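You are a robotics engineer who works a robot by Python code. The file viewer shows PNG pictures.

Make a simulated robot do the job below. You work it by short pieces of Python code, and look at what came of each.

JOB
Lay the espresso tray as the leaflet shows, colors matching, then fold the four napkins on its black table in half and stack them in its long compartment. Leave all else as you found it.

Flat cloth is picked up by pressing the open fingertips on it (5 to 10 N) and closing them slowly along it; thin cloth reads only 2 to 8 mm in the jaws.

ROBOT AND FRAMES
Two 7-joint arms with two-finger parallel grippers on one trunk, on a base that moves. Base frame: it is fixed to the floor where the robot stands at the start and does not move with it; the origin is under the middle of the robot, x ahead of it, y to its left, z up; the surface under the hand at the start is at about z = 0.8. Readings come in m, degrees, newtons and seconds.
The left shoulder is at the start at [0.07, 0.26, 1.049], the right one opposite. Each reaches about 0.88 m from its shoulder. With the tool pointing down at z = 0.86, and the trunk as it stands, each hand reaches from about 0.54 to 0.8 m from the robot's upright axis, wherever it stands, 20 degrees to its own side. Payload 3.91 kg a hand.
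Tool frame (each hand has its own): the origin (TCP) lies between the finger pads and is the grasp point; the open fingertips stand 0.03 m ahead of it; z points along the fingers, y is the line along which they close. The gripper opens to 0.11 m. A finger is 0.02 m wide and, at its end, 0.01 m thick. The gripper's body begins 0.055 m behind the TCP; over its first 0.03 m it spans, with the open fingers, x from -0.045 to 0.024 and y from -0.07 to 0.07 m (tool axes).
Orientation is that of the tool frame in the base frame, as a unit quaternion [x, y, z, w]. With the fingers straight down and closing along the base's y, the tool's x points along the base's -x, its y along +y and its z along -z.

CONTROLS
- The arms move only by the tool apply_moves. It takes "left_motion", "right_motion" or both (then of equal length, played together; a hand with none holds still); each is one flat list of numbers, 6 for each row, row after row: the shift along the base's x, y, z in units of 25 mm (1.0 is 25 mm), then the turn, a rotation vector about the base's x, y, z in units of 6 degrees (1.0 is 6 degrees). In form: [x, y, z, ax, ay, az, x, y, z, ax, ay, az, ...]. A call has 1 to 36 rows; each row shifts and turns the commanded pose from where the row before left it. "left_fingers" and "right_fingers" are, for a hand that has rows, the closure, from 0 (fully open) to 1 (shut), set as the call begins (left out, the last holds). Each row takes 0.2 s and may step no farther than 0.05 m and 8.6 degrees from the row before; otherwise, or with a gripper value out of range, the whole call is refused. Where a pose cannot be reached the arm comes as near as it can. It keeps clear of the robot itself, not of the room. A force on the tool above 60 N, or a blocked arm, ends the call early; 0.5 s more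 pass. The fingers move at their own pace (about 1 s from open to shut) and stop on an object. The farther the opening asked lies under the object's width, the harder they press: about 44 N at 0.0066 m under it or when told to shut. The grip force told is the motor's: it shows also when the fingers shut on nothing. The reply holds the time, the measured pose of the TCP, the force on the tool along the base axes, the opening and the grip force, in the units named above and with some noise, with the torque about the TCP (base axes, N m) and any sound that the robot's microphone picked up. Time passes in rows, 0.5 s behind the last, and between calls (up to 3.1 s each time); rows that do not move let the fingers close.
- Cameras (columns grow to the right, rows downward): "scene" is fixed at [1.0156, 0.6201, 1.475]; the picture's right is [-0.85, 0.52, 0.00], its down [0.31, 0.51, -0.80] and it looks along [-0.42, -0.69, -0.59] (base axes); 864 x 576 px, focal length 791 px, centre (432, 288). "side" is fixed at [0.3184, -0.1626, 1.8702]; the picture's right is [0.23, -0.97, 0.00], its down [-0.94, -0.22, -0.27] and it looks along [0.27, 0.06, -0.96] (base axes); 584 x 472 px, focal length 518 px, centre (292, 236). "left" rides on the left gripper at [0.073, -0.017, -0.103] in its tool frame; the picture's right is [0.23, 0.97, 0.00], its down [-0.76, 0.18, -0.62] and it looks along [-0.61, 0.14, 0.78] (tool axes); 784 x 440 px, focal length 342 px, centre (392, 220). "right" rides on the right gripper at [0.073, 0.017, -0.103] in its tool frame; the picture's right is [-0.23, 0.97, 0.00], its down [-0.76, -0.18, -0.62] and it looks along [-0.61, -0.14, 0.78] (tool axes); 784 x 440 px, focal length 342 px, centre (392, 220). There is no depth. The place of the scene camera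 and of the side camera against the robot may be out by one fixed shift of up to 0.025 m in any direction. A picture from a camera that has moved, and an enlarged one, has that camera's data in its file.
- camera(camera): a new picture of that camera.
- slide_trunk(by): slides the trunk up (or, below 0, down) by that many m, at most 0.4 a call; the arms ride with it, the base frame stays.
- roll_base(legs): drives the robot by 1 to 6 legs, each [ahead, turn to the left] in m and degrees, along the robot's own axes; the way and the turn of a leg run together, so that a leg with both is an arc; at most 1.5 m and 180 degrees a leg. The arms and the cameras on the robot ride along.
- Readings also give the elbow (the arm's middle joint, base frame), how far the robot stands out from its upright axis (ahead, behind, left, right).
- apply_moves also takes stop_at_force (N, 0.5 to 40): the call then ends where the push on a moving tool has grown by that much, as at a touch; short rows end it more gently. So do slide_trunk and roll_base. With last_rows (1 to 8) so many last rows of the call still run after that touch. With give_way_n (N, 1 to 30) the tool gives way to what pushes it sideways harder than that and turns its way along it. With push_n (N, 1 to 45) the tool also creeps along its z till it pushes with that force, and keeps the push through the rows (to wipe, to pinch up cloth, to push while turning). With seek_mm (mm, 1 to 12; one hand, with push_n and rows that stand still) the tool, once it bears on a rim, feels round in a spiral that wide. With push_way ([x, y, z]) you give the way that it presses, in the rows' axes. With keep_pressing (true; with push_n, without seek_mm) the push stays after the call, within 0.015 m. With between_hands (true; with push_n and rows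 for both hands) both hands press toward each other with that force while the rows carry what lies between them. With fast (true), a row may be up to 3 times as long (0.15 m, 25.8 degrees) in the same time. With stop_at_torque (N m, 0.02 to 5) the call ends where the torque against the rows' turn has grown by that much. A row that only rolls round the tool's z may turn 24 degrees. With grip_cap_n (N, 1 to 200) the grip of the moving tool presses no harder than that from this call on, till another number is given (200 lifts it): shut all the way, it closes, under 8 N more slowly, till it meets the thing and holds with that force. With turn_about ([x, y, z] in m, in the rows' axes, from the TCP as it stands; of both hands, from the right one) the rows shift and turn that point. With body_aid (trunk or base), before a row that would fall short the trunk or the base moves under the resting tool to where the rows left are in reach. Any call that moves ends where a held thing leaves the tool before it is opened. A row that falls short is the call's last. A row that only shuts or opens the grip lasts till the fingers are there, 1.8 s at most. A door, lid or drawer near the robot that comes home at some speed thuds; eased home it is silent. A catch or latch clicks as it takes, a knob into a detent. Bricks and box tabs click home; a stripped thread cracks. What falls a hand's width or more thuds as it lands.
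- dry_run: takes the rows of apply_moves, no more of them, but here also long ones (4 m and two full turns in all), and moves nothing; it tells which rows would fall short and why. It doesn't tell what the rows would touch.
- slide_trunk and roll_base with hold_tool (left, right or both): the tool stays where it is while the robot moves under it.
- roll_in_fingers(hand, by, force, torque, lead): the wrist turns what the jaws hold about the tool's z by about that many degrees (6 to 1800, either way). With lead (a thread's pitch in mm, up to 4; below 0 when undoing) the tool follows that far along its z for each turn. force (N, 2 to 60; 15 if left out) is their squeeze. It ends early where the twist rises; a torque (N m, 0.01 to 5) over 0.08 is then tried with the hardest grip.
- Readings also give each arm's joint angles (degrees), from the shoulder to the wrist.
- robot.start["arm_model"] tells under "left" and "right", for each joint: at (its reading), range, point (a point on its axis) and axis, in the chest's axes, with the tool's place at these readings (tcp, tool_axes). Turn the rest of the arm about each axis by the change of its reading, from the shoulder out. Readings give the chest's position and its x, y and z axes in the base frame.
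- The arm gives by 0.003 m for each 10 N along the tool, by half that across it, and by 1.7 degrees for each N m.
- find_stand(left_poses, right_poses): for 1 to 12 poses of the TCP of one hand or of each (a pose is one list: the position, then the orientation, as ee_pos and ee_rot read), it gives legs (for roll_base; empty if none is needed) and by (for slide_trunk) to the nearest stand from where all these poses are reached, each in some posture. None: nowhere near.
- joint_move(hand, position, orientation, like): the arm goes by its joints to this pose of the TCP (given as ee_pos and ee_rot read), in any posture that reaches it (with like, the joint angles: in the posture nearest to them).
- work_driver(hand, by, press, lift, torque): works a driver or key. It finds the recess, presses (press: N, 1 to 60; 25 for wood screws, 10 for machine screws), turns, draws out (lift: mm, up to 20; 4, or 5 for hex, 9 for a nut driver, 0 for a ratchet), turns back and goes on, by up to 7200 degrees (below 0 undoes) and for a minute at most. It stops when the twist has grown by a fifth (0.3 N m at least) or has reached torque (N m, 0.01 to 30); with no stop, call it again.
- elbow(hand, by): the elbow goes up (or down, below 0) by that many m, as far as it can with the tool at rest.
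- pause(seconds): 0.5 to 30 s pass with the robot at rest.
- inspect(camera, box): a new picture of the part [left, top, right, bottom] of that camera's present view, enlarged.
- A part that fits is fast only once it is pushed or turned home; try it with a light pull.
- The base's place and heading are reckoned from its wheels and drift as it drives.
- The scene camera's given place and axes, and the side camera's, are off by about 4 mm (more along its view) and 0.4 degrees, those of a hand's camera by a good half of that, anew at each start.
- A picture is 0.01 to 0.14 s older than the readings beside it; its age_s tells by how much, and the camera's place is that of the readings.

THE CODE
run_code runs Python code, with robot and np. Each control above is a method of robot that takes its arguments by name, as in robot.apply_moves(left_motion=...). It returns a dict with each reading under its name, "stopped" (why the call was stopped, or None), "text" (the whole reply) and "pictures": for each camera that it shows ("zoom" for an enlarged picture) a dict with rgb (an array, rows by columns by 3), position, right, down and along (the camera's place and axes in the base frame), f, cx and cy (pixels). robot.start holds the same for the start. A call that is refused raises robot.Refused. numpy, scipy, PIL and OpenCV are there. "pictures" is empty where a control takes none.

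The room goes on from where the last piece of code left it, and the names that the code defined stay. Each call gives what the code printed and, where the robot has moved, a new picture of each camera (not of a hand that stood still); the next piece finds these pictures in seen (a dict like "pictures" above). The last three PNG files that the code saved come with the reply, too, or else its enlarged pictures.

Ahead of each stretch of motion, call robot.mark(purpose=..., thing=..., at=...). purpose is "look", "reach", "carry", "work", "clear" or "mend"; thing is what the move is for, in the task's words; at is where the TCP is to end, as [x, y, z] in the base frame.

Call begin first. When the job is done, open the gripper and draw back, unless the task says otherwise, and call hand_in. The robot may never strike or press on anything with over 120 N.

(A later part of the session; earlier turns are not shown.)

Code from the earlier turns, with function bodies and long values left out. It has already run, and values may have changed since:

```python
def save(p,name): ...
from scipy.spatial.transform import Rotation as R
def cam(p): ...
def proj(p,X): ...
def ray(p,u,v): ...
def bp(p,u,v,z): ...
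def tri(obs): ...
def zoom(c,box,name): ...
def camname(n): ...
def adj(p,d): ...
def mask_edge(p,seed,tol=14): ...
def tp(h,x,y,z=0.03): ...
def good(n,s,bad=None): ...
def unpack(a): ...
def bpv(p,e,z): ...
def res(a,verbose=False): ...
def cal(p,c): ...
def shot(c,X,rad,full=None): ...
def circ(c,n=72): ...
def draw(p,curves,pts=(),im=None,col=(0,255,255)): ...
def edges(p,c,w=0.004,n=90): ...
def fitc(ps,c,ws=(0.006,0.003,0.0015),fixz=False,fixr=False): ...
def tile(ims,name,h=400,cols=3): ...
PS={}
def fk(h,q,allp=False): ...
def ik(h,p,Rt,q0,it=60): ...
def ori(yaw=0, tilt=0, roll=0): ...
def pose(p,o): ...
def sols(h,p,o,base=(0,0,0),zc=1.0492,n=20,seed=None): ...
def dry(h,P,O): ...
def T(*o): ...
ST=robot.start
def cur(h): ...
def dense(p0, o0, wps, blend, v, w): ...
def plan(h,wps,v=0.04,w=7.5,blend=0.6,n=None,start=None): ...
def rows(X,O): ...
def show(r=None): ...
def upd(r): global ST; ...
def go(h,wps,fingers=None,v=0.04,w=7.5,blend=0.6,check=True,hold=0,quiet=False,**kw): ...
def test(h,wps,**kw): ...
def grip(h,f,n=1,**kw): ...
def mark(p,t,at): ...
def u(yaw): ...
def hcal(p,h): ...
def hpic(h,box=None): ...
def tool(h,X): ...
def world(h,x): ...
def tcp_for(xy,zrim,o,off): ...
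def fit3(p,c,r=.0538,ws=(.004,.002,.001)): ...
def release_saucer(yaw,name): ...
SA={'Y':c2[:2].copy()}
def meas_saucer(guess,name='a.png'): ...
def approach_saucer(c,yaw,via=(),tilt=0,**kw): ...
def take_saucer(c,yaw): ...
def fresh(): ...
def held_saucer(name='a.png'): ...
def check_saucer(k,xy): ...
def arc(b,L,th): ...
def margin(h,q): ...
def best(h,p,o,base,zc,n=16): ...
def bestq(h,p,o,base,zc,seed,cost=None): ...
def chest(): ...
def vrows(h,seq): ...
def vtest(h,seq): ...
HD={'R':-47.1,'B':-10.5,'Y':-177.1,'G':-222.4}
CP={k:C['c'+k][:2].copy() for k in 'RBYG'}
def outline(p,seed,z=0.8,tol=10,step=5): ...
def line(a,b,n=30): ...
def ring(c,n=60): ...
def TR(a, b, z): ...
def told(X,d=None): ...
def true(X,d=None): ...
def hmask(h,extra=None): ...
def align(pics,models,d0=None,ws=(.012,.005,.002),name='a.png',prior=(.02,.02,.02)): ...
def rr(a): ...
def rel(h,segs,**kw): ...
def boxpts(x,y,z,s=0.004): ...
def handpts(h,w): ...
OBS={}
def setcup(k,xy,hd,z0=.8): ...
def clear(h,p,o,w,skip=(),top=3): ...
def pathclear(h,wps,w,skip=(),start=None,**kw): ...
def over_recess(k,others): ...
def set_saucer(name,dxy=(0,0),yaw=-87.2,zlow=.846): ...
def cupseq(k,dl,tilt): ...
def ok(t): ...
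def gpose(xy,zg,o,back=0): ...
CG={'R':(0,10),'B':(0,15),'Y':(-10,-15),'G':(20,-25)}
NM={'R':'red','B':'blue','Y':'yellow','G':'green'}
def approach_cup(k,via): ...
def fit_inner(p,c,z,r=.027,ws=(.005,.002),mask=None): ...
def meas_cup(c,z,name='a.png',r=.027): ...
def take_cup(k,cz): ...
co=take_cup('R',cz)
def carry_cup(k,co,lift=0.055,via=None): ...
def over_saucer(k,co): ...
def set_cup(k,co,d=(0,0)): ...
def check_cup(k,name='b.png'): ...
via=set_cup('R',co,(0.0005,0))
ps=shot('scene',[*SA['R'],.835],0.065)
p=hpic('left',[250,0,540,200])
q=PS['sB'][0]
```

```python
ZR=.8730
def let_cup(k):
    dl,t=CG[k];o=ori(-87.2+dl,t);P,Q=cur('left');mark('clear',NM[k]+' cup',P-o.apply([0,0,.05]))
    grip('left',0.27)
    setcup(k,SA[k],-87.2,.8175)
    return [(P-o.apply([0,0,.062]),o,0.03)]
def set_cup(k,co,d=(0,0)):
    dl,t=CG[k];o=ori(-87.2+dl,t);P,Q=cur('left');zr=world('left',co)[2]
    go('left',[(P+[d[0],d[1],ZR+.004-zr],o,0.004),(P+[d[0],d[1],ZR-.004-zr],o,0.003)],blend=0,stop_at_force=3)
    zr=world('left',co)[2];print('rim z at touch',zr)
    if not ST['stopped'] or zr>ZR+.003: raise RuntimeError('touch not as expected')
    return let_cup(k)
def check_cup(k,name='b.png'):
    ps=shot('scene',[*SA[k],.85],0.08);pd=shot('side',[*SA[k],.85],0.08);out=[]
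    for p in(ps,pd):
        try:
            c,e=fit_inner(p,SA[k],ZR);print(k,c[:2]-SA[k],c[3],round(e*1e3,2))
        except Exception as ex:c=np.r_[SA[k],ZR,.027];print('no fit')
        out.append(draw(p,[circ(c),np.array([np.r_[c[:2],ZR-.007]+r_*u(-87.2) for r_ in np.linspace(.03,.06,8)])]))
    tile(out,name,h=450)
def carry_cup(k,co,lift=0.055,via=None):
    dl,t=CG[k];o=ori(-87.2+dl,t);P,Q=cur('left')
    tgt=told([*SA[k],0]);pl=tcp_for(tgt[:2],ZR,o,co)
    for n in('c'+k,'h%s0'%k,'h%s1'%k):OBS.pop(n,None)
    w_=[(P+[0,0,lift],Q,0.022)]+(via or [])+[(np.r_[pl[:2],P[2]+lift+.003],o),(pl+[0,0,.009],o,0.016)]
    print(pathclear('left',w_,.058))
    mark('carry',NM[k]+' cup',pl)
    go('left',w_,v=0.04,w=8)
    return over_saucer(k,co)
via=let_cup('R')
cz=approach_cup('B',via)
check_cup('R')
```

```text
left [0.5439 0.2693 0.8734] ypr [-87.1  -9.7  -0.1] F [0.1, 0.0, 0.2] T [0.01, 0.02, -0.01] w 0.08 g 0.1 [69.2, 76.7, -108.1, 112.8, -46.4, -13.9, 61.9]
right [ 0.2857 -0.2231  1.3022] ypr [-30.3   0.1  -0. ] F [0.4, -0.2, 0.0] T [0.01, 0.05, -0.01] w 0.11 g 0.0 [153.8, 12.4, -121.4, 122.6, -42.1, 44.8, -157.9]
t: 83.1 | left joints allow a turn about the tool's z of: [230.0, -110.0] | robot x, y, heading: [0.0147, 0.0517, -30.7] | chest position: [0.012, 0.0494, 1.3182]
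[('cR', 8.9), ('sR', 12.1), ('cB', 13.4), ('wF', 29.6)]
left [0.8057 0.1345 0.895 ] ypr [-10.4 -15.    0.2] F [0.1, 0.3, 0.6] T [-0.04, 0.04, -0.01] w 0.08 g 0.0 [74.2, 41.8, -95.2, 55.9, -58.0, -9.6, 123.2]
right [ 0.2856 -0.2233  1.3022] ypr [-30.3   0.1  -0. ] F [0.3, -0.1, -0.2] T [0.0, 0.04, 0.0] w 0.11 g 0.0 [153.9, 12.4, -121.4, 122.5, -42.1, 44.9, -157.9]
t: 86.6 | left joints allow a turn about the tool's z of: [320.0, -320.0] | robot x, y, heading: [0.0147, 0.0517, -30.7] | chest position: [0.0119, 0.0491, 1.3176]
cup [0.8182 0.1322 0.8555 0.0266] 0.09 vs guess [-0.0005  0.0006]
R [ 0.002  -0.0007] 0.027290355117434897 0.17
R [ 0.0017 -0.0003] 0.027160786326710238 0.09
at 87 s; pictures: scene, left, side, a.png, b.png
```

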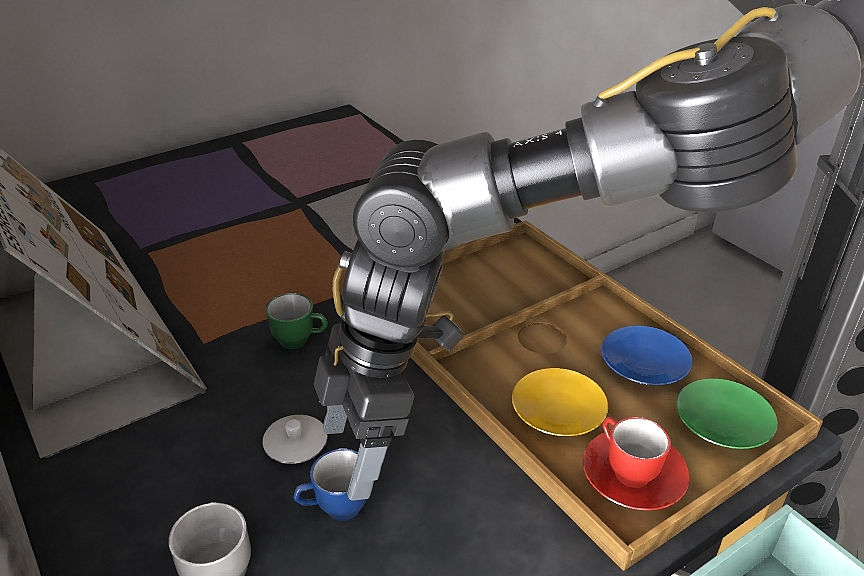

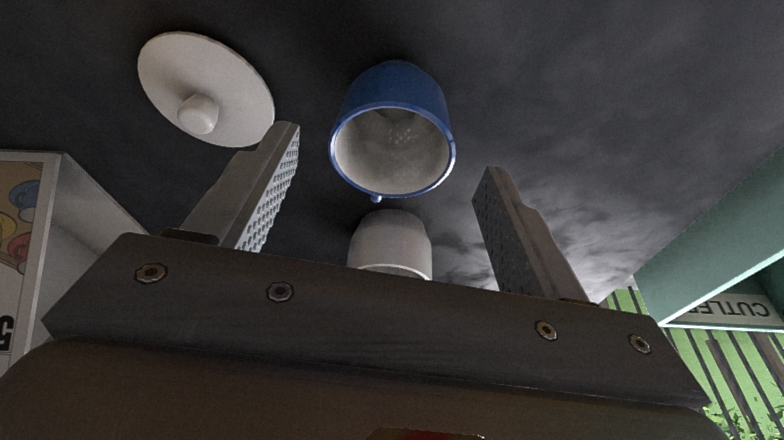

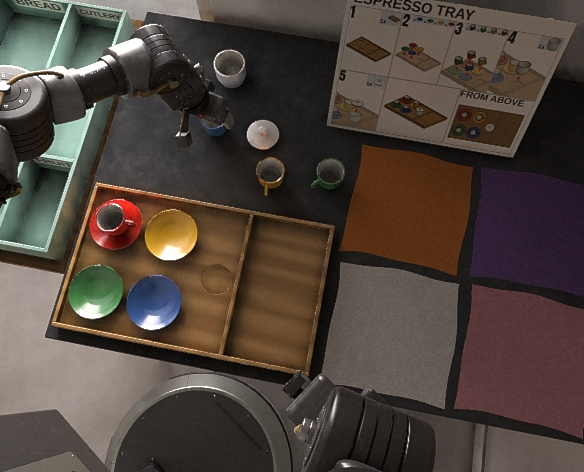

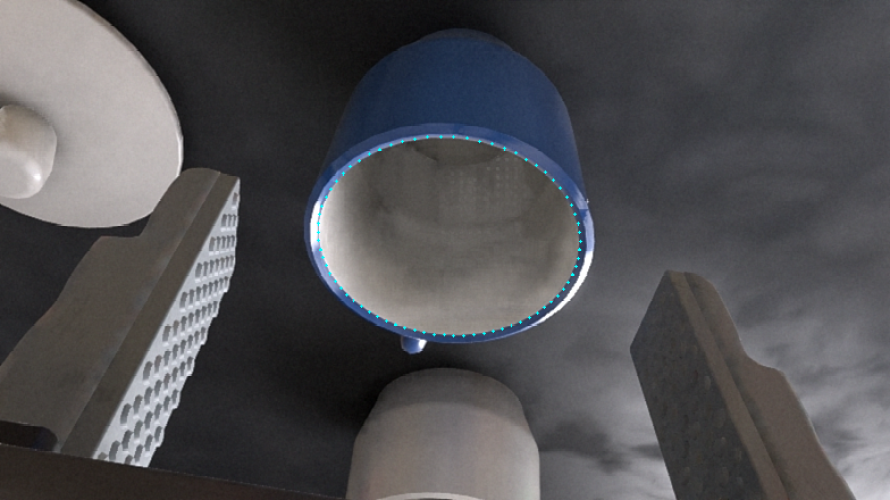

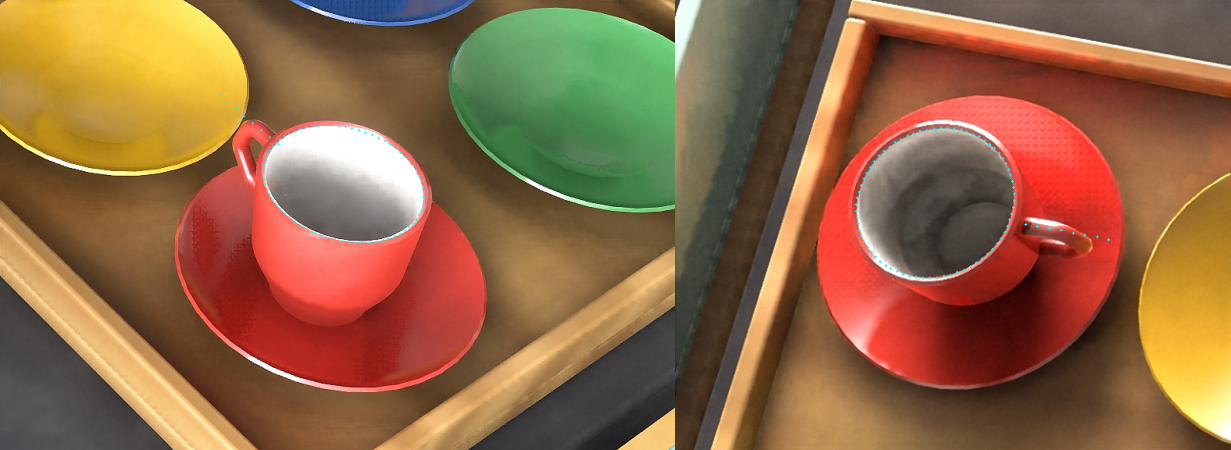

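```python
co=take_cup('B',cz);print(co)
assert .055<ST['left_width']<.061
e1,e2=carry_cup('B',co,lift=0.06)
```

```text
left [0.8149 0.1331 0.8553] ypr [-10.5 -15.3   0. ] F [0.8, 0.3, 0.9] T [0.01, -0.01, -0.02] w 0.058 g 13.0 [71.3, 37.1, -99.1, 45.9, -51.7, -4.7, 120.3]
right [ 0.2854 -0.2232  1.3023] ypr [-30.3   0.1  -0. ] F [0.3, 0.0, -0.3] T [-0.01, 0.04, 0.0] w 0.11 g 0.0 [153.9, 12.4, -121.4, 122.5, -42.1, 44.9, -157.9]
t: 90.2 | left joints allow a turn about the tool's z of: [320.0, -320.0] | robot x, y, heading: [0.0147, 0.0517, -30.7] | chest position: [0.0117, 0.0493, 1.3177]
cup [0.8173 0.1321 0.8555 0.0265] 0.13 vs guess [-0.0009 -0.0001]
[-0.0025 -0.0005  0.0005]
[('sB', 20.2), ('lid', 33.6), ('wN', 43.9), ('sY', 53.2)]
left [0.4057 0.144  0.8817] ypr [-87.3 -15.   -0.1] F [0.2, -0.3, -0.7] T [0.05, 0.04, -0.01] w 0.058 g 13.1 [60.3, 60.6, -105.2, 135.5, -49.7, -40.6, 90.0]
right [ 0.2856 -0.223   1.3023] ypr [-30.3   0.1  -0. ] F [0.5, -0.3, 0.0] T [0.02, 0.06, -0.01] w 0.11 g 0.0 [153.9, 12.4, -121.4, 122.6, -42.1, 44.8, -157.9]
t: 93.8 | left joints allow a turn about the tool's z of: [260.0, -80.0] | robot x, y, heading: [0.0147, 0.0517, -30.7] | chest position: [0.0119, 0.0495, 1.318]
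cup [0.4057 0.1418 0.8819 0.0264] 0.08 vs guess [0.0004 0.0003]
saucer told [0.4057 0.1392] vs model [-0.0001 -0.0015] 0.27  cup-saucer [0.0001 0.0026]
scene cup-saucer [ 0.0001 -0.0011] 0.027109981694414215
at 94 s; pictures: scene, left, side, a.png
```

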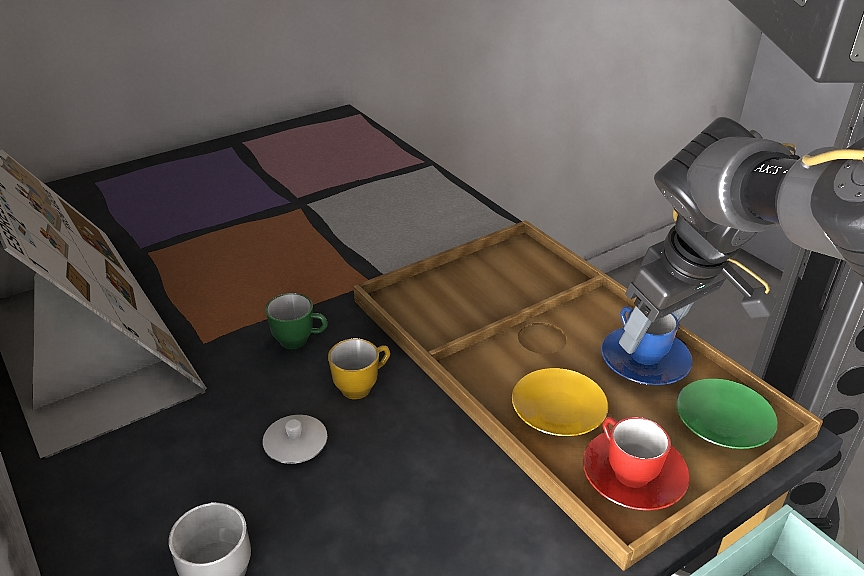

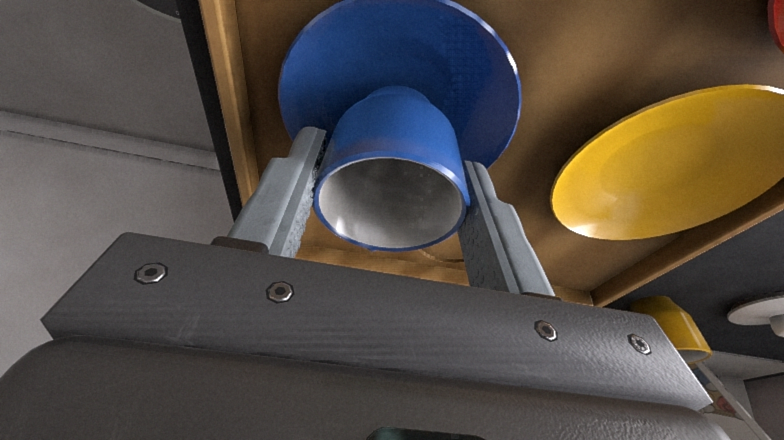

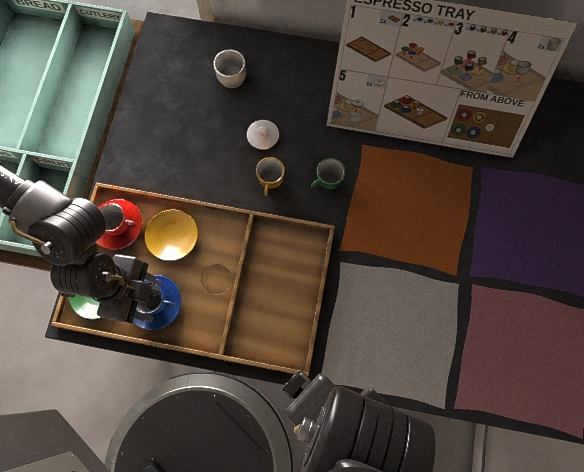

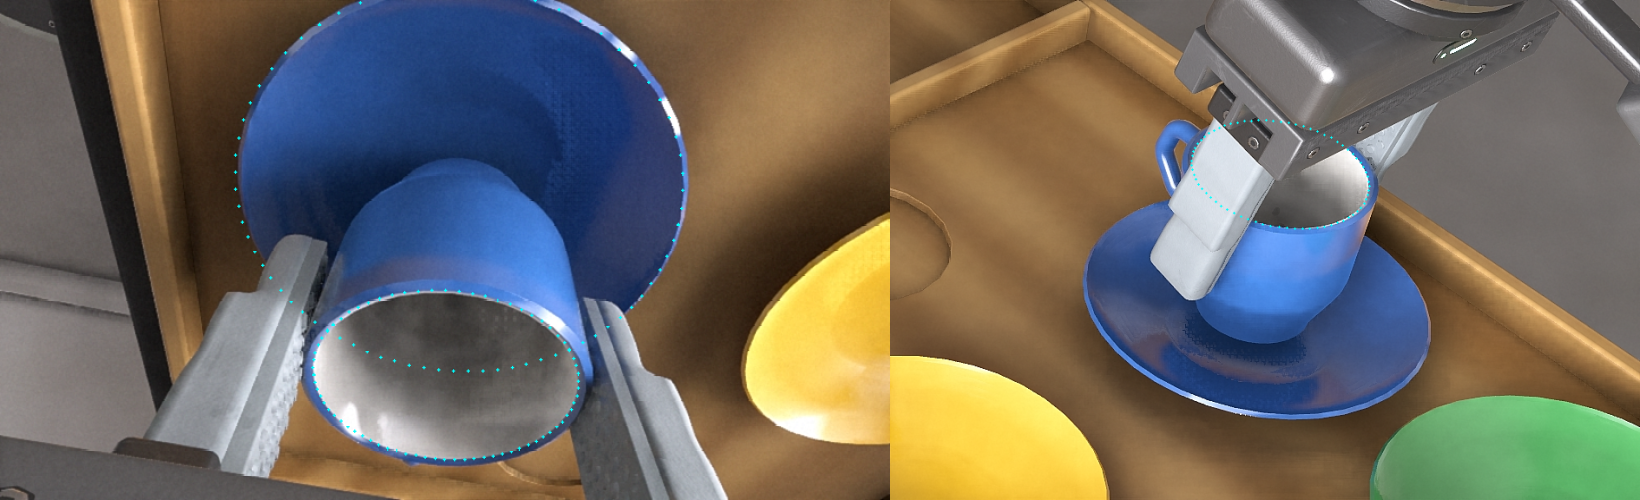

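```python
via=set_cup('B',co,(0,0))
def seq_for(k,dl,t,lift):
    o0=ori(HD[k]+dl,t);o1=ori(-87.2+dl,t);c=told([*CP[k],0]);s=told([*SA[k],0])
    a=gpose(c,.843,o0);b=gpose(s,.8605,o1)
    return [(gpose(c,.843,o0,.065),o0),(a,o0),(a+[0,0,lift],o0),(np.r_[b[:2],a[2]+lift],o1),(b,o1),(gpose(s,.8605,o1,.062),o1)]
def longtest(h,wps):
    X=np.array([cur(h)[0]]+[w[0] for w in wps]);O=R.concatenate([cur(h)[1]]+[w[1] for w in wps])
    return robot.dry_run(**{h+'_motion':rows(X,O)})['text']
for dl,t in[(30,0),(20,-10),(0,-15),(30,-15)]:
    print('Y',dl,t,ok(longtest('left',via+seq_for('Y',dl,t,.06))))
for dl,t in[(20,-25),(30,-25),(10,-20),(0,-20),(30,-20)]:
    print('G',dl,t,ok(longtest('left',via+seq_for('Y',20,-10,.06)+seq_for('G',dl,t,.088))))
```

```text
STOPPED stopped in row 4 (left hand): the force on the tool changed by as much as was asked; the commanded pose now lies on the row's line, as far along as the tool got
left [0.4062 0.1439 0.8734] ypr [-87.3 -15.   -0.1] F [0.8, 0.0, 1.1] T [0.01, 0.08, -0.02] w 0.058 g 13.1 [58.7, 60.6, -104.9, 134.1, -47.8, -40.8, 87.6]
right [ 0.2856 -0.2231  1.3021] ypr [-30.3   0.1  -0. ] F [0.5, -0.2, -0.4] T [0.02, 0.07, -0.01] w 0.11 g 0.1 [153.9, 12.4, -121.4, 122.6, -42.1, 44.8, -157.9]
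t: 95.2 | left joints allow a turn about the tool's z of: [260.0, -80.0] | robot x, y, heading: [0.0147, 0.0517, -30.7] | chest position: [0.012, 0.0493, 1.318] | stopped in row 4 (left hand): the force on the tool changed by as much as was asked; the commanded pose now lies on the row's line, as far along as the tool got
rim z at touch 0.8735879499374097
left [0.4064 0.1439 0.8732] ypr [-87.3 -15.   -0.1] F [0.7, 0.0, 0.6] T [0.01, 0.09, -0.02] w 0.08 g 0.0 [58.7, 60.6, -104.9, 134.0, -47.7, -40.7, 87.5]
right [ 0.2857 -0.2231  1.3022] ypr [-30.3   0.1  -0. ] F [0.5, -0.1, -0.3] T [0.0, 0.06, -0.01] w 0.11 g 0.1 [153.9, 12.4, -121.4, 122.6, -42.1, 44.8, -157.9]
t: 95.8 | left joints allow a turn about the tool's z of: [260.0, -80.0] | robot x, y, heading: [0.0147, 0.0517, -30.7] | chest position: [0.012, 0.0493, 1.318]
Y 30 0 ok
Y 20 -10 ok
Y 0 -15 ok
Y 30 -15 ok
G 20 -25 ok
G 30 -25 ok
G 10 -20 ok
G 0 -20 row 11 (row 11: joint 3, 4 at its end (1 is at the shoulder); short by 0.012 m and 3.0 degrees
G 30 -20 ok
at 96 s; pictures: scene, left, side
```

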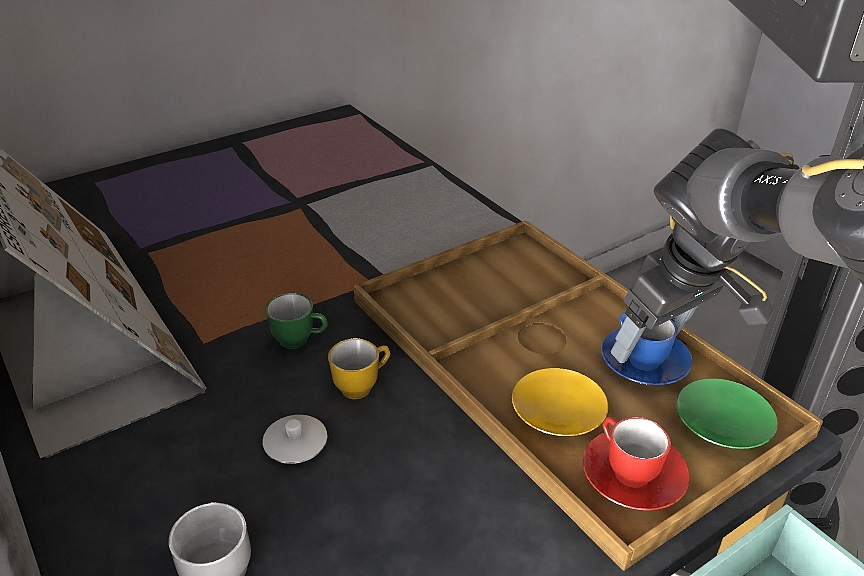

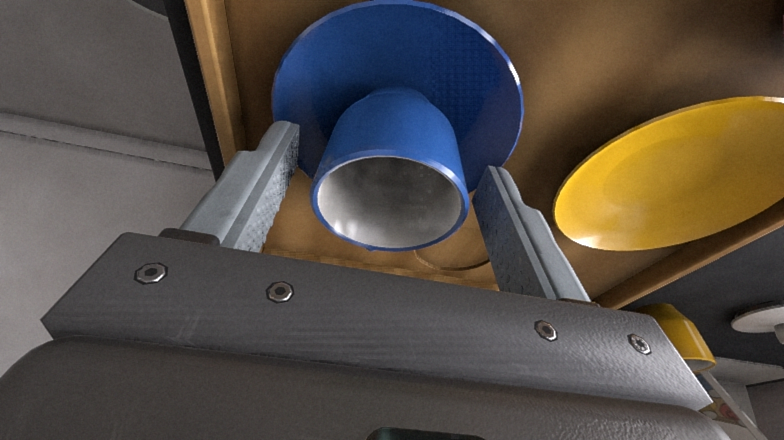

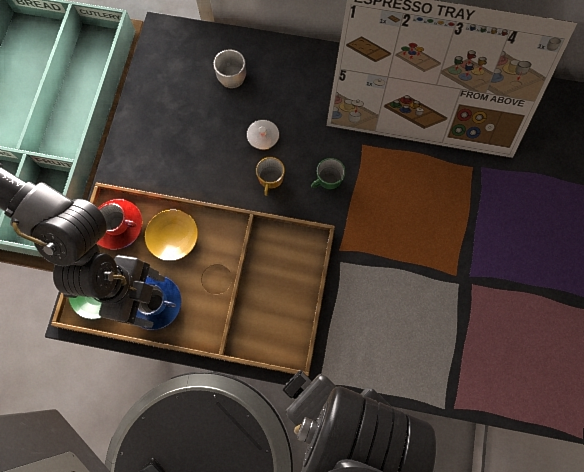

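```python
CG['Y']=(20,-10);CG['G']=(20,-23)
cz=approach_cup('Y',via)
check_cup('B')
```

```text
[('cB', 9.0), ('sB', 11.5), ('cY', 13.5), ('wN', 30.2)]
left [ 0.72   -0.0225  0.8954] ypr [-157.1   10.1    0.1] F [0.0, 0.3, 0.2] T [-0.05, 0.02, -0.01] w 0.08 g 0.0 [81.8, 19.5, -112.5, 55.3, -65.0, -2.6, 2.3]
right [ 0.2855 -0.2232  1.3022] ypr [-30.3   0.1  -0. ] F [0.2, -0.4, -0.4] T [0.03, 0.01, -0.01] w 0.11 g 0.0 [153.9, 12.4, -121.4, 122.6, -42.1, 44.8, -157.9]
t: 99.0 | left joints allow a turn about the tool's z of: [190.0, -190.0] | robot x, y, heading: [0.0147, 0.0517, -30.7] | chest position: [0.0118, 0.0492, 1.3181]
cup [ 0.7278 -0.0178  0.8555  0.0267] 0.05 vs guess [-0.0006  0.0011]
B [0.0016 0.    ] 0.027163750318939903 0.18
B [0.0005 0.0002] 0.027389414798797786 0.22
at 99 s; pictures: scene, left, side, a.png, b.png
```

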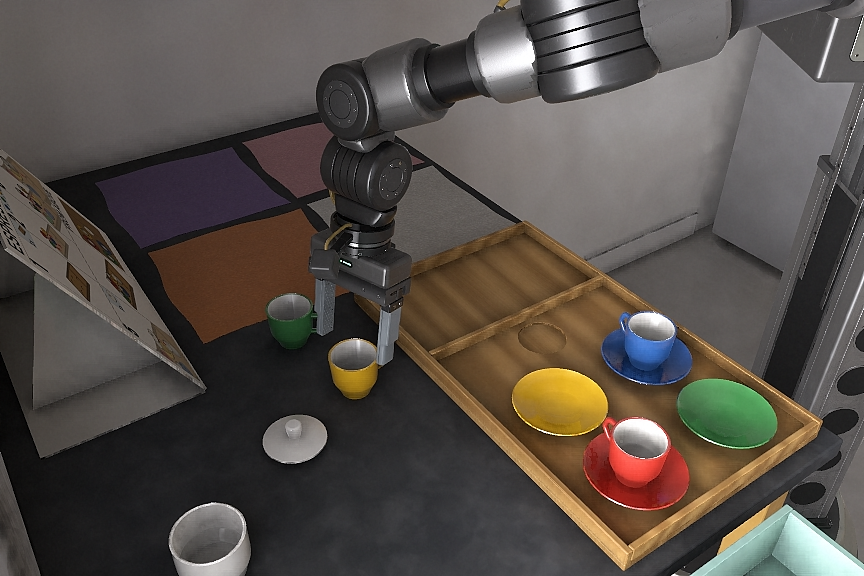

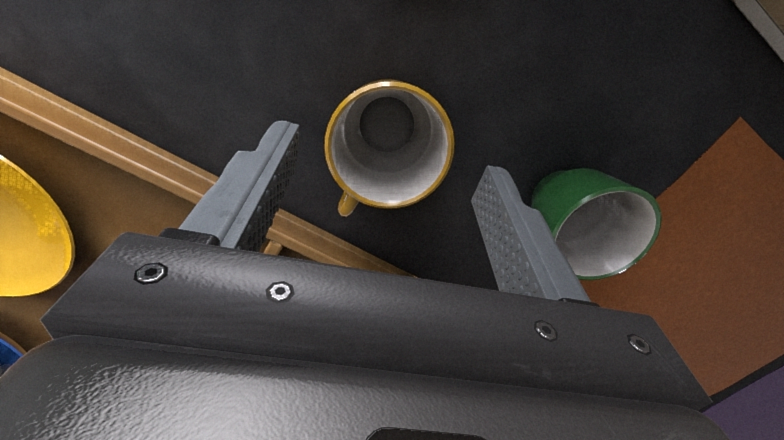

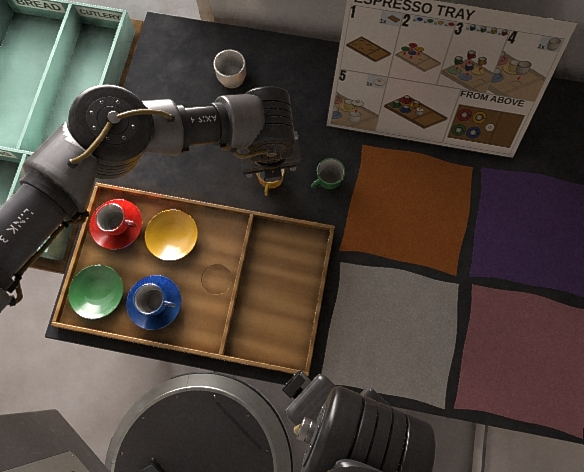

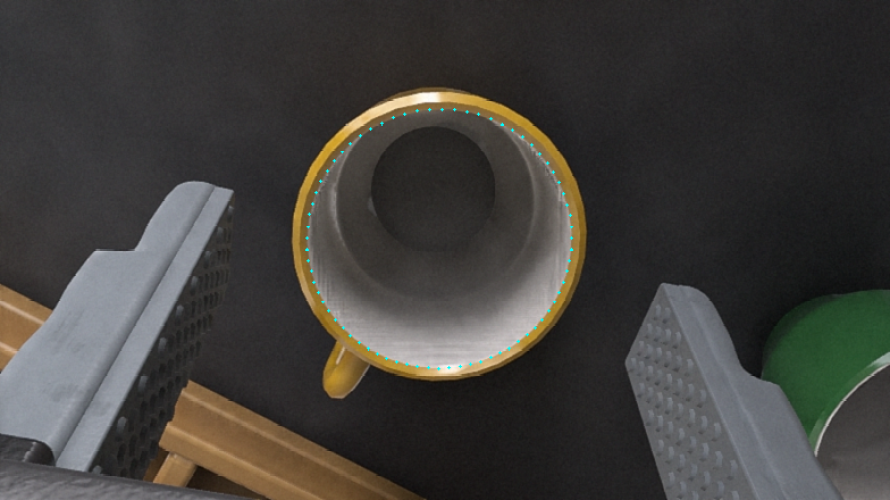

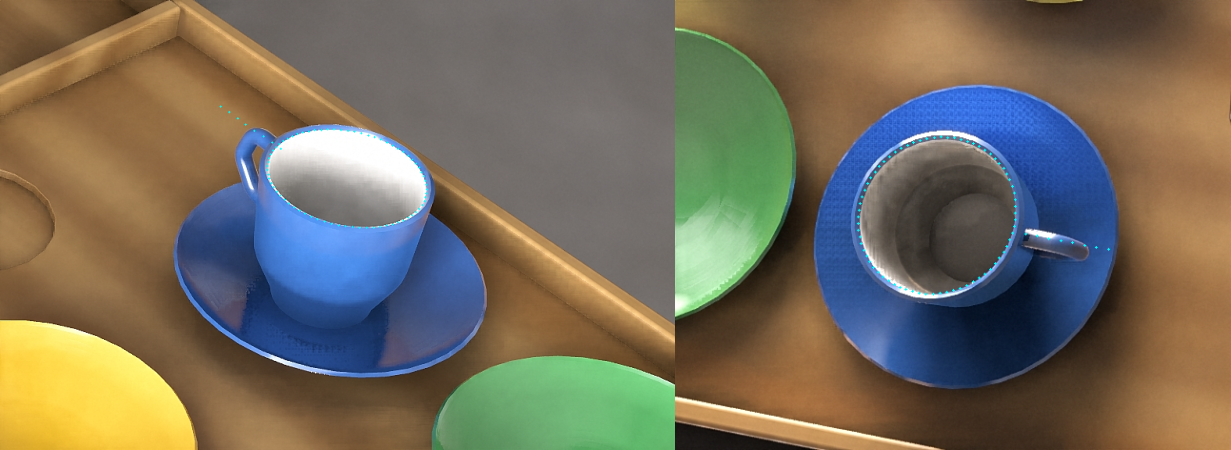

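```python
co=take_cup('Y',cz);print(co)
assert .055<ST['left_width']<.061
e1,e2=carry_cup('Y',co,lift=0.055)
```

```text
left [ 0.726  -0.0189  0.8557] ypr [-156.9    9.9    0. ] F [-0.2, 0.9, 1.4] T [-0.08, 0.04, -0.01] w 0.0587 g 13.2 [77.4, 16.8, -114.1, 46.6, -60.9, -0.7, -1.8]
right [ 0.2854 -0.2231  1.3022] ypr [-30.3   0.1  -0. ] F [0.4, 0.0, -0.4] T [-0.02, 0.04, -0.01] w 0.11 g 0.1 [153.9, 12.4, -121.4, 122.6, -42.1, 44.8, -157.9]
t: 102.4 | left joints allow a turn about the tool's z of: [190.0, -360.0] | robot x, y, heading: [0.0147, 0.0517, -30.7] | chest position: [0.0118, 0.0493, 1.3181]
cup [ 0.7284 -0.0174  0.8555  0.0265] 0.07 vs guess [0.0006 0.0004]
[ 0.0027 -0.0004  0.0007]
[('sY', 20.9), ('wF', 43.5), ('hG1', 45.7), ('hG0', 50.7)]
left [0.5502 0.146  0.8826] ypr [-67.1  10.2   0.2] F [0.3, 0.3, -1.2] T [-0.04, 0.05, 0.01] w 0.0587 g 12.6 [81.7, 44.3, -115.4, 105.1, -70.8, -9.8, 113.9]
right [ 0.2855 -0.2229  1.3023] ypr [-30.3   0.1  -0. ] F [0.4, -0.1, -0.2] T [0.0, 0.04, 0.0] w 0.11 g 0.0 [154.1, 12.4, -121.4, 122.3, -42.2, 45.3, -158.0]
t: 106.4 | left joints allow a turn about the tool's z of: [290.0, -60.0] | robot x, y, heading: [0.0147, 0.0517, -30.7] | chest position: [0.0118, 0.0496, 1.3156]
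cup [0.5493 0.148  0.8824 0.0264] 0.03 vs guess [ 0.0006 -0.0004]
saucer told [0.5491 0.1494] vs model [-0.0002  0.0009] 0.15  cup-saucer [ 0.0002 -0.0014]
scene cup-saucer [ 0.0009 -0.0012] 0.026958503141261088
at 106 s; pictures: scene, left, side, a.png
```

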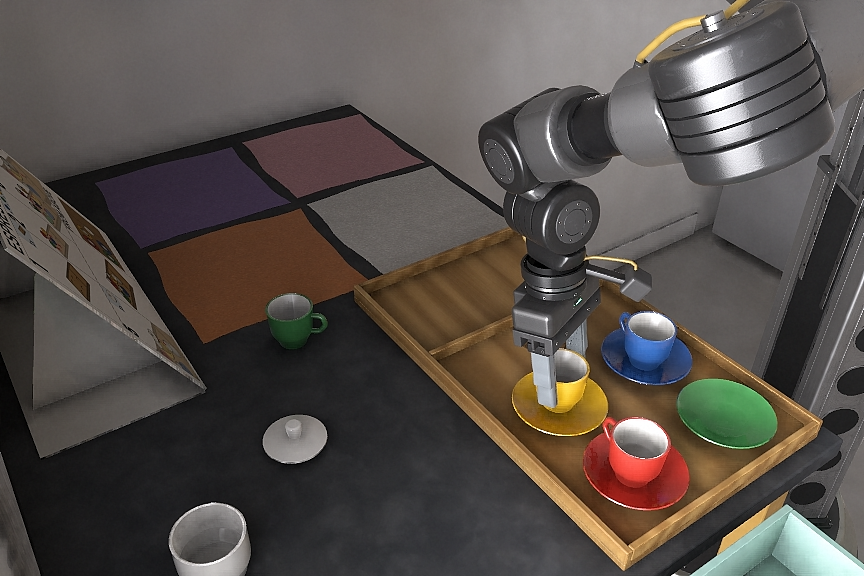

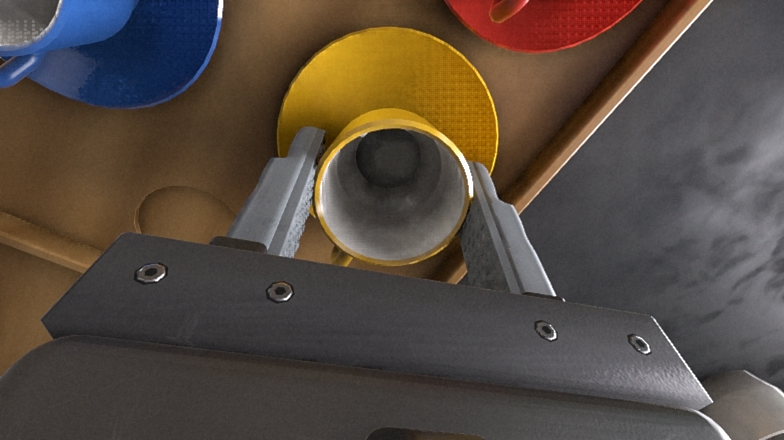

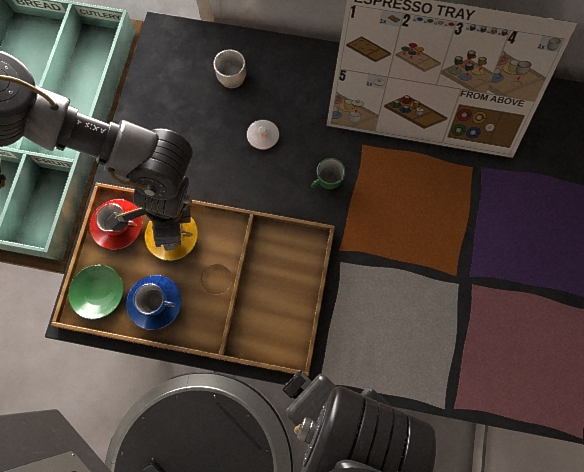

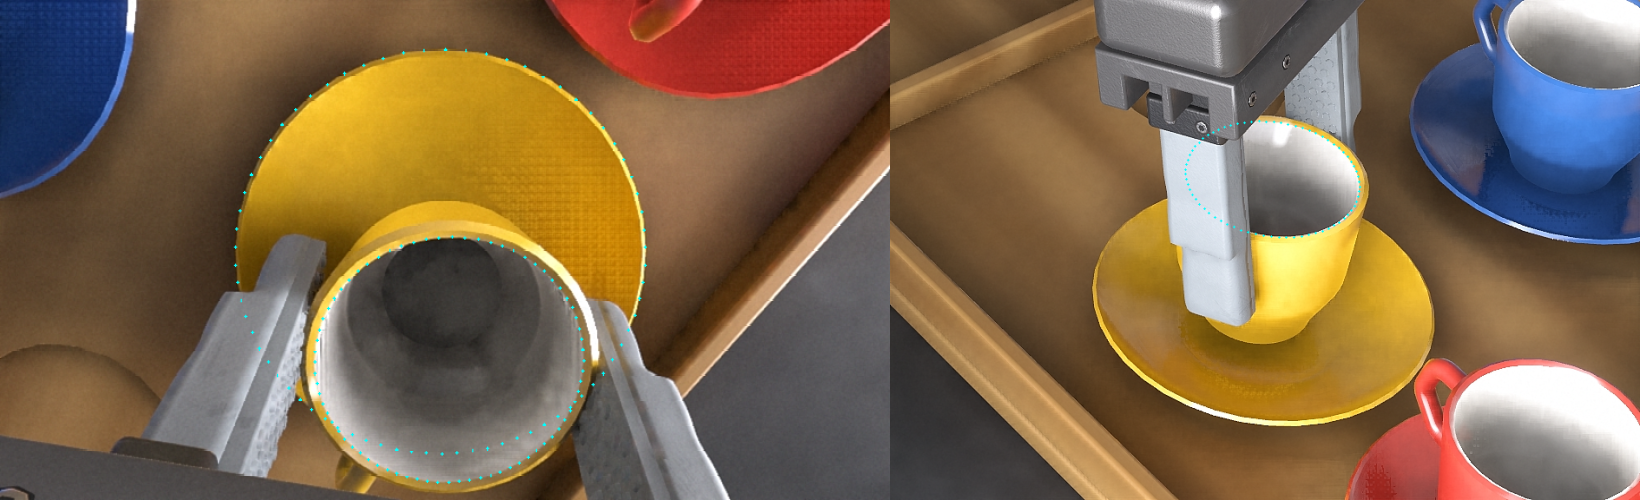

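```python
via=set_cup('Y',co,(-.0005,.001))
print('G',ok(longtest('left',via+seq_for('G',*CG['G'],.088))))
cz=approach_cup('G',via)
check_cup('Y')
```

```text
STOPPED stopped in row 5 (left hand): the force on the tool changed by as much as was asked; the commanded pose now lies on the row's line, as far along as the tool got
left [0.5498 0.147  0.8737] ypr [-67.3   9.9  -0.3] F [-0.2, 0.1, 0.0] T [-0.01, -0.06, -0.01] w 0.0587 g 12.5 [80.5, 44.5, -115.3, 104.2, -69.6, -10.3, 112.6]
right [ 0.2857 -0.2232  1.302 ] ypr [-30.3   0.1  -0. ] F [0.7, 0.1, -0.4] T [-0.04, 0.09, 0.01] w 0.11 g 0.0 [154.1, 12.4, -121.4, 122.3, -42.2, 45.3, -158.0]
t: 108.0 | left joints allow a turn about the tool's z of: [290.0, -60.0] | robot x, y, heading: [0.0147, 0.0517, -30.7] | chest position: [0.012, 0.0493, 1.3155] | stopped in row 5 (left hand): the force on the tool changed by as much as was asked; the commanded pose now lies on the row's line, as far along as the tool got
rim z at touch 0.8734998630704937
left [0.55   0.147  0.8734] ypr [-67.3   9.9  -0.3] F [-0.3, 0.0, -0.1] T [-0.01, -0.04, -0.01] w 0.0808 g 0.0 [80.4, 44.5, -115.3, 104.1, -69.6, -10.3, 112.5]
right [ 0.2857 -0.2231  1.3022] ypr [-30.3   0.1  -0. ] F [0.6, -0.1, -0.1] T [-0.01, 0.09, 0.0] w 0.11 g 0.0 [154.1, 12.4, -121.4, 122.3, -42.2, 45.3, -158.0]
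t: 108.5 | left joints allow a turn about the tool's z of: [290.0, -60.0] | robot x, y, heading: [0.0147, 0.0517, -30.7] | chest position: [0.012, 0.0493, 1.3155]
G ok
[('cY', 10.1), ('sY', 11.9), ('cG', 13.3), ('hG0', 28.4)]
left [ 0.7363 -0.1357  0.8914] ypr [157.5  23.   -0.1] F [-0.1, 0.3, 0.6] T [-0.02, 0.03, -0.01] w 0.0808 g 0.1 [83.2, 9.7, -124.6, 51.6, -44.5, -3.9, -32.1]
right [ 0.2855 -0.223   1.3023] ypr [-30.3   0.1  -0. ] F [0.1, -0.1, 0.0] T [0.0, 0.01, -0.01] w 0.11 g 0.0 [154.3, 12.3, -121.6, 122.3, -41.8, 45.3, -158.0]
t: 113.4 | left joints allow a turn about the tool's z of: [150.0, -360.0] | robot x, y, heading: [0.0147, 0.0517, -30.7] | chest position: [0.0118, 0.0494, 1.3154]
cup [ 0.7566 -0.1425  0.8555  0.0267] 0.05 vs guess [0.001  0.0018]
Y [ 0.0008 -0.0002] 0.027178771306079662 0.17
Y [ 0.0003 -0.0005] 0.027065535300344192 0.08
at 113 s; pictures: scene, left, side, a.png, b.png
```

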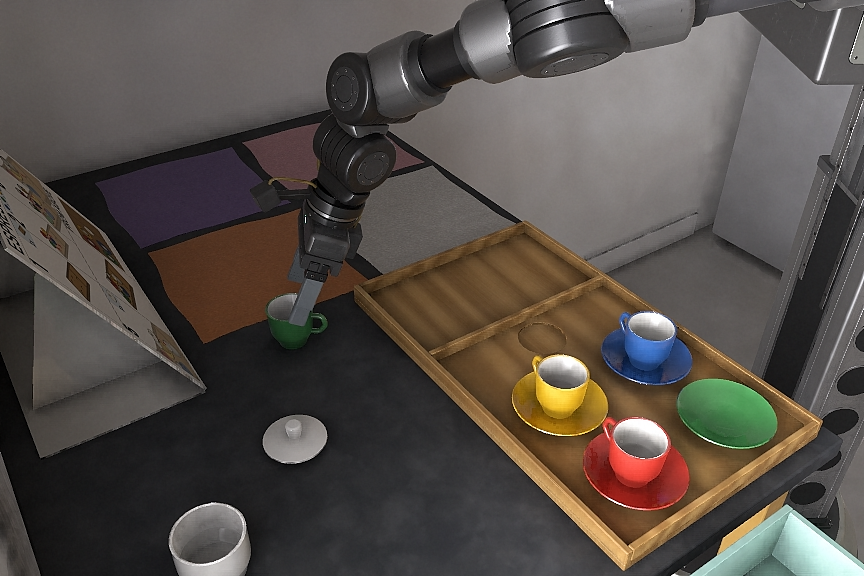

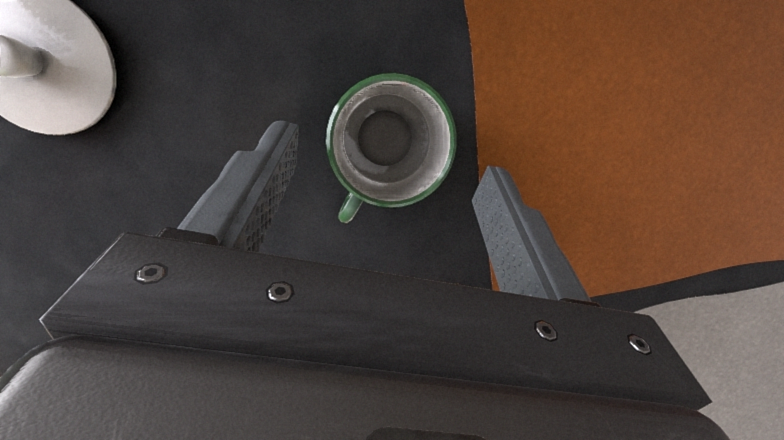

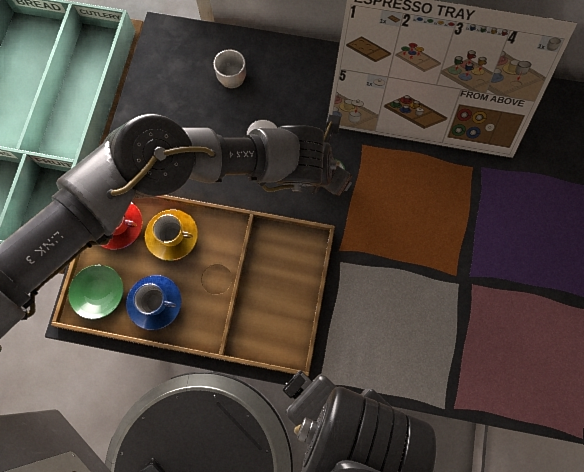

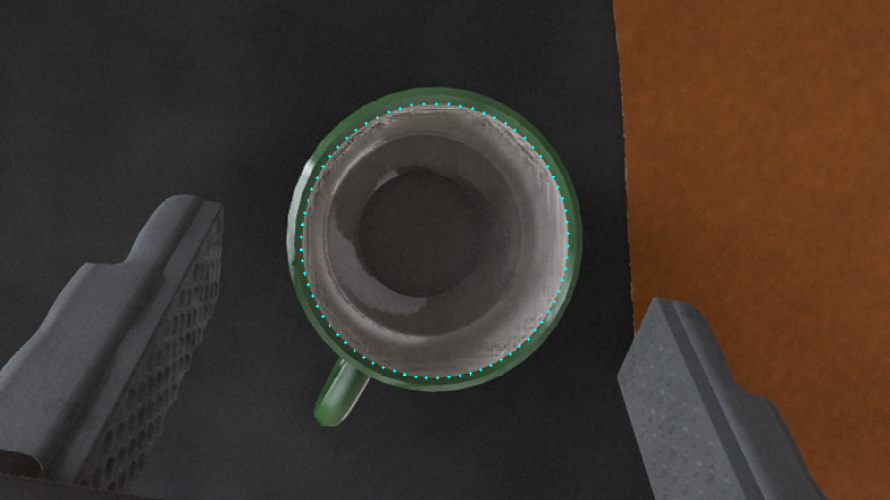

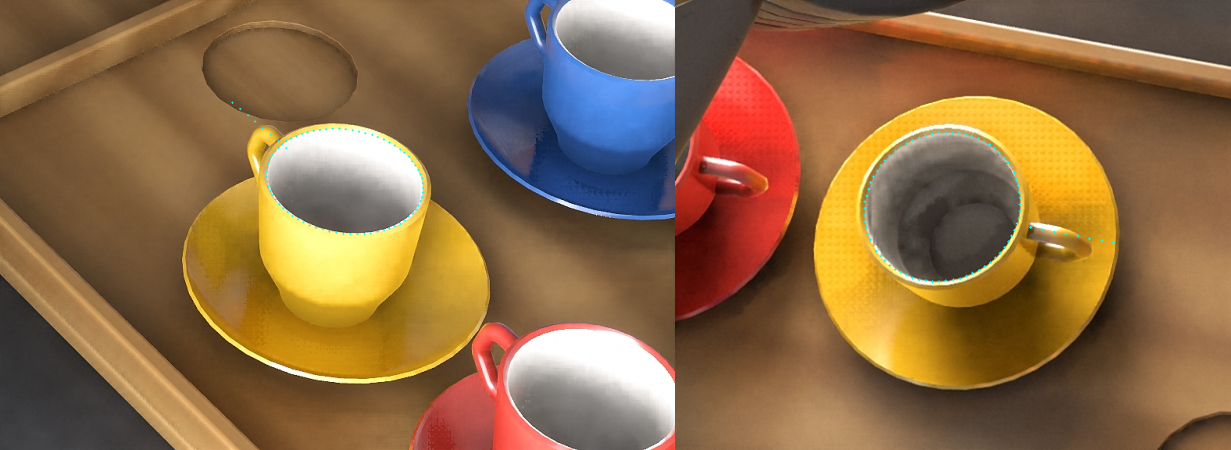

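```python
co=take_cup('G',cz);print(co)
assert .055<ST['left_width']<.061
e1,e2=carry_cup('G',co,lift=0.09)
```

```text
left [ 0.7519 -0.1406  0.8551] ypr [157.7  23.    0.3] F [0.3, 0.1, 0.3] T [-0.03, 0.0, -0.02] w 0.059 g 12.9 [76.1, 5.0, -122.9, 34.6, -42.1, 1.1, -40.3]
right [ 0.2856 -0.2233  1.3021] ypr [-30.3   0.1  -0. ] F [-0.1, -0.2, -0.1] T [0.01, -0.03, 0.0] w 0.11 g 0.1 [154.3, 12.3, -121.7, 122.4, -41.8, 45.2, -158.0]
t: 116.8 | left joints allow a turn about the tool's z of: [150.0, -360.0] | robot x, y, heading: [0.0147, 0.0517, -30.7] | chest position: [0.012, 0.0492, 1.3159]
cup [ 0.7569 -0.1418  0.8555  0.0267] 0.09 vs guess [0.0003 0.0007]
[ 0.0049 -0.0008  0.0016]
[('sG', 20.1), ('cY', 41.1), ('cB', 43.2), ('wN', 45.7)]
left [0.4016 0.2578 0.8817] ypr [-67.2  23.1  -0.1] F [0.0, 0.3, -1.0] T [-0.04, -0.01, 0.0] w 0.0587 g 12.9 [82.0, 43.9, -134.9, 130.5, -69.3, -18.9, 137.9]
right [ 0.2855 -0.2232  1.3022] ypr [-30.3   0.1  -0. ] F [0.2, -0.1, 0.1] T [0.0, 0.02, -0.01] w 0.11 g 0.0 [154.0, 12.4, -121.4, 122.4, -42.1, 45.1, -158.0]
t: 122.7 | left joints allow a turn about the tool's z of: [310.0, -30.0] | robot x, y, heading: [0.0147, 0.0517, -30.7] | chest position: [0.0118, 0.0493, 1.3166]
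cup [0.3998 0.262  0.8821 0.0266] 0.05 vs guess [ 0.001  -0.0002]
saucer told [0.3991 0.2621] vs model [-0.      0.0009] 0.23  cup-saucer [ 0.0007 -0.0001]
scene cup-saucer [0.0019 0.0001] 0.026959686197559327
at 123 s; pictures: scene, left, side, a.png
```

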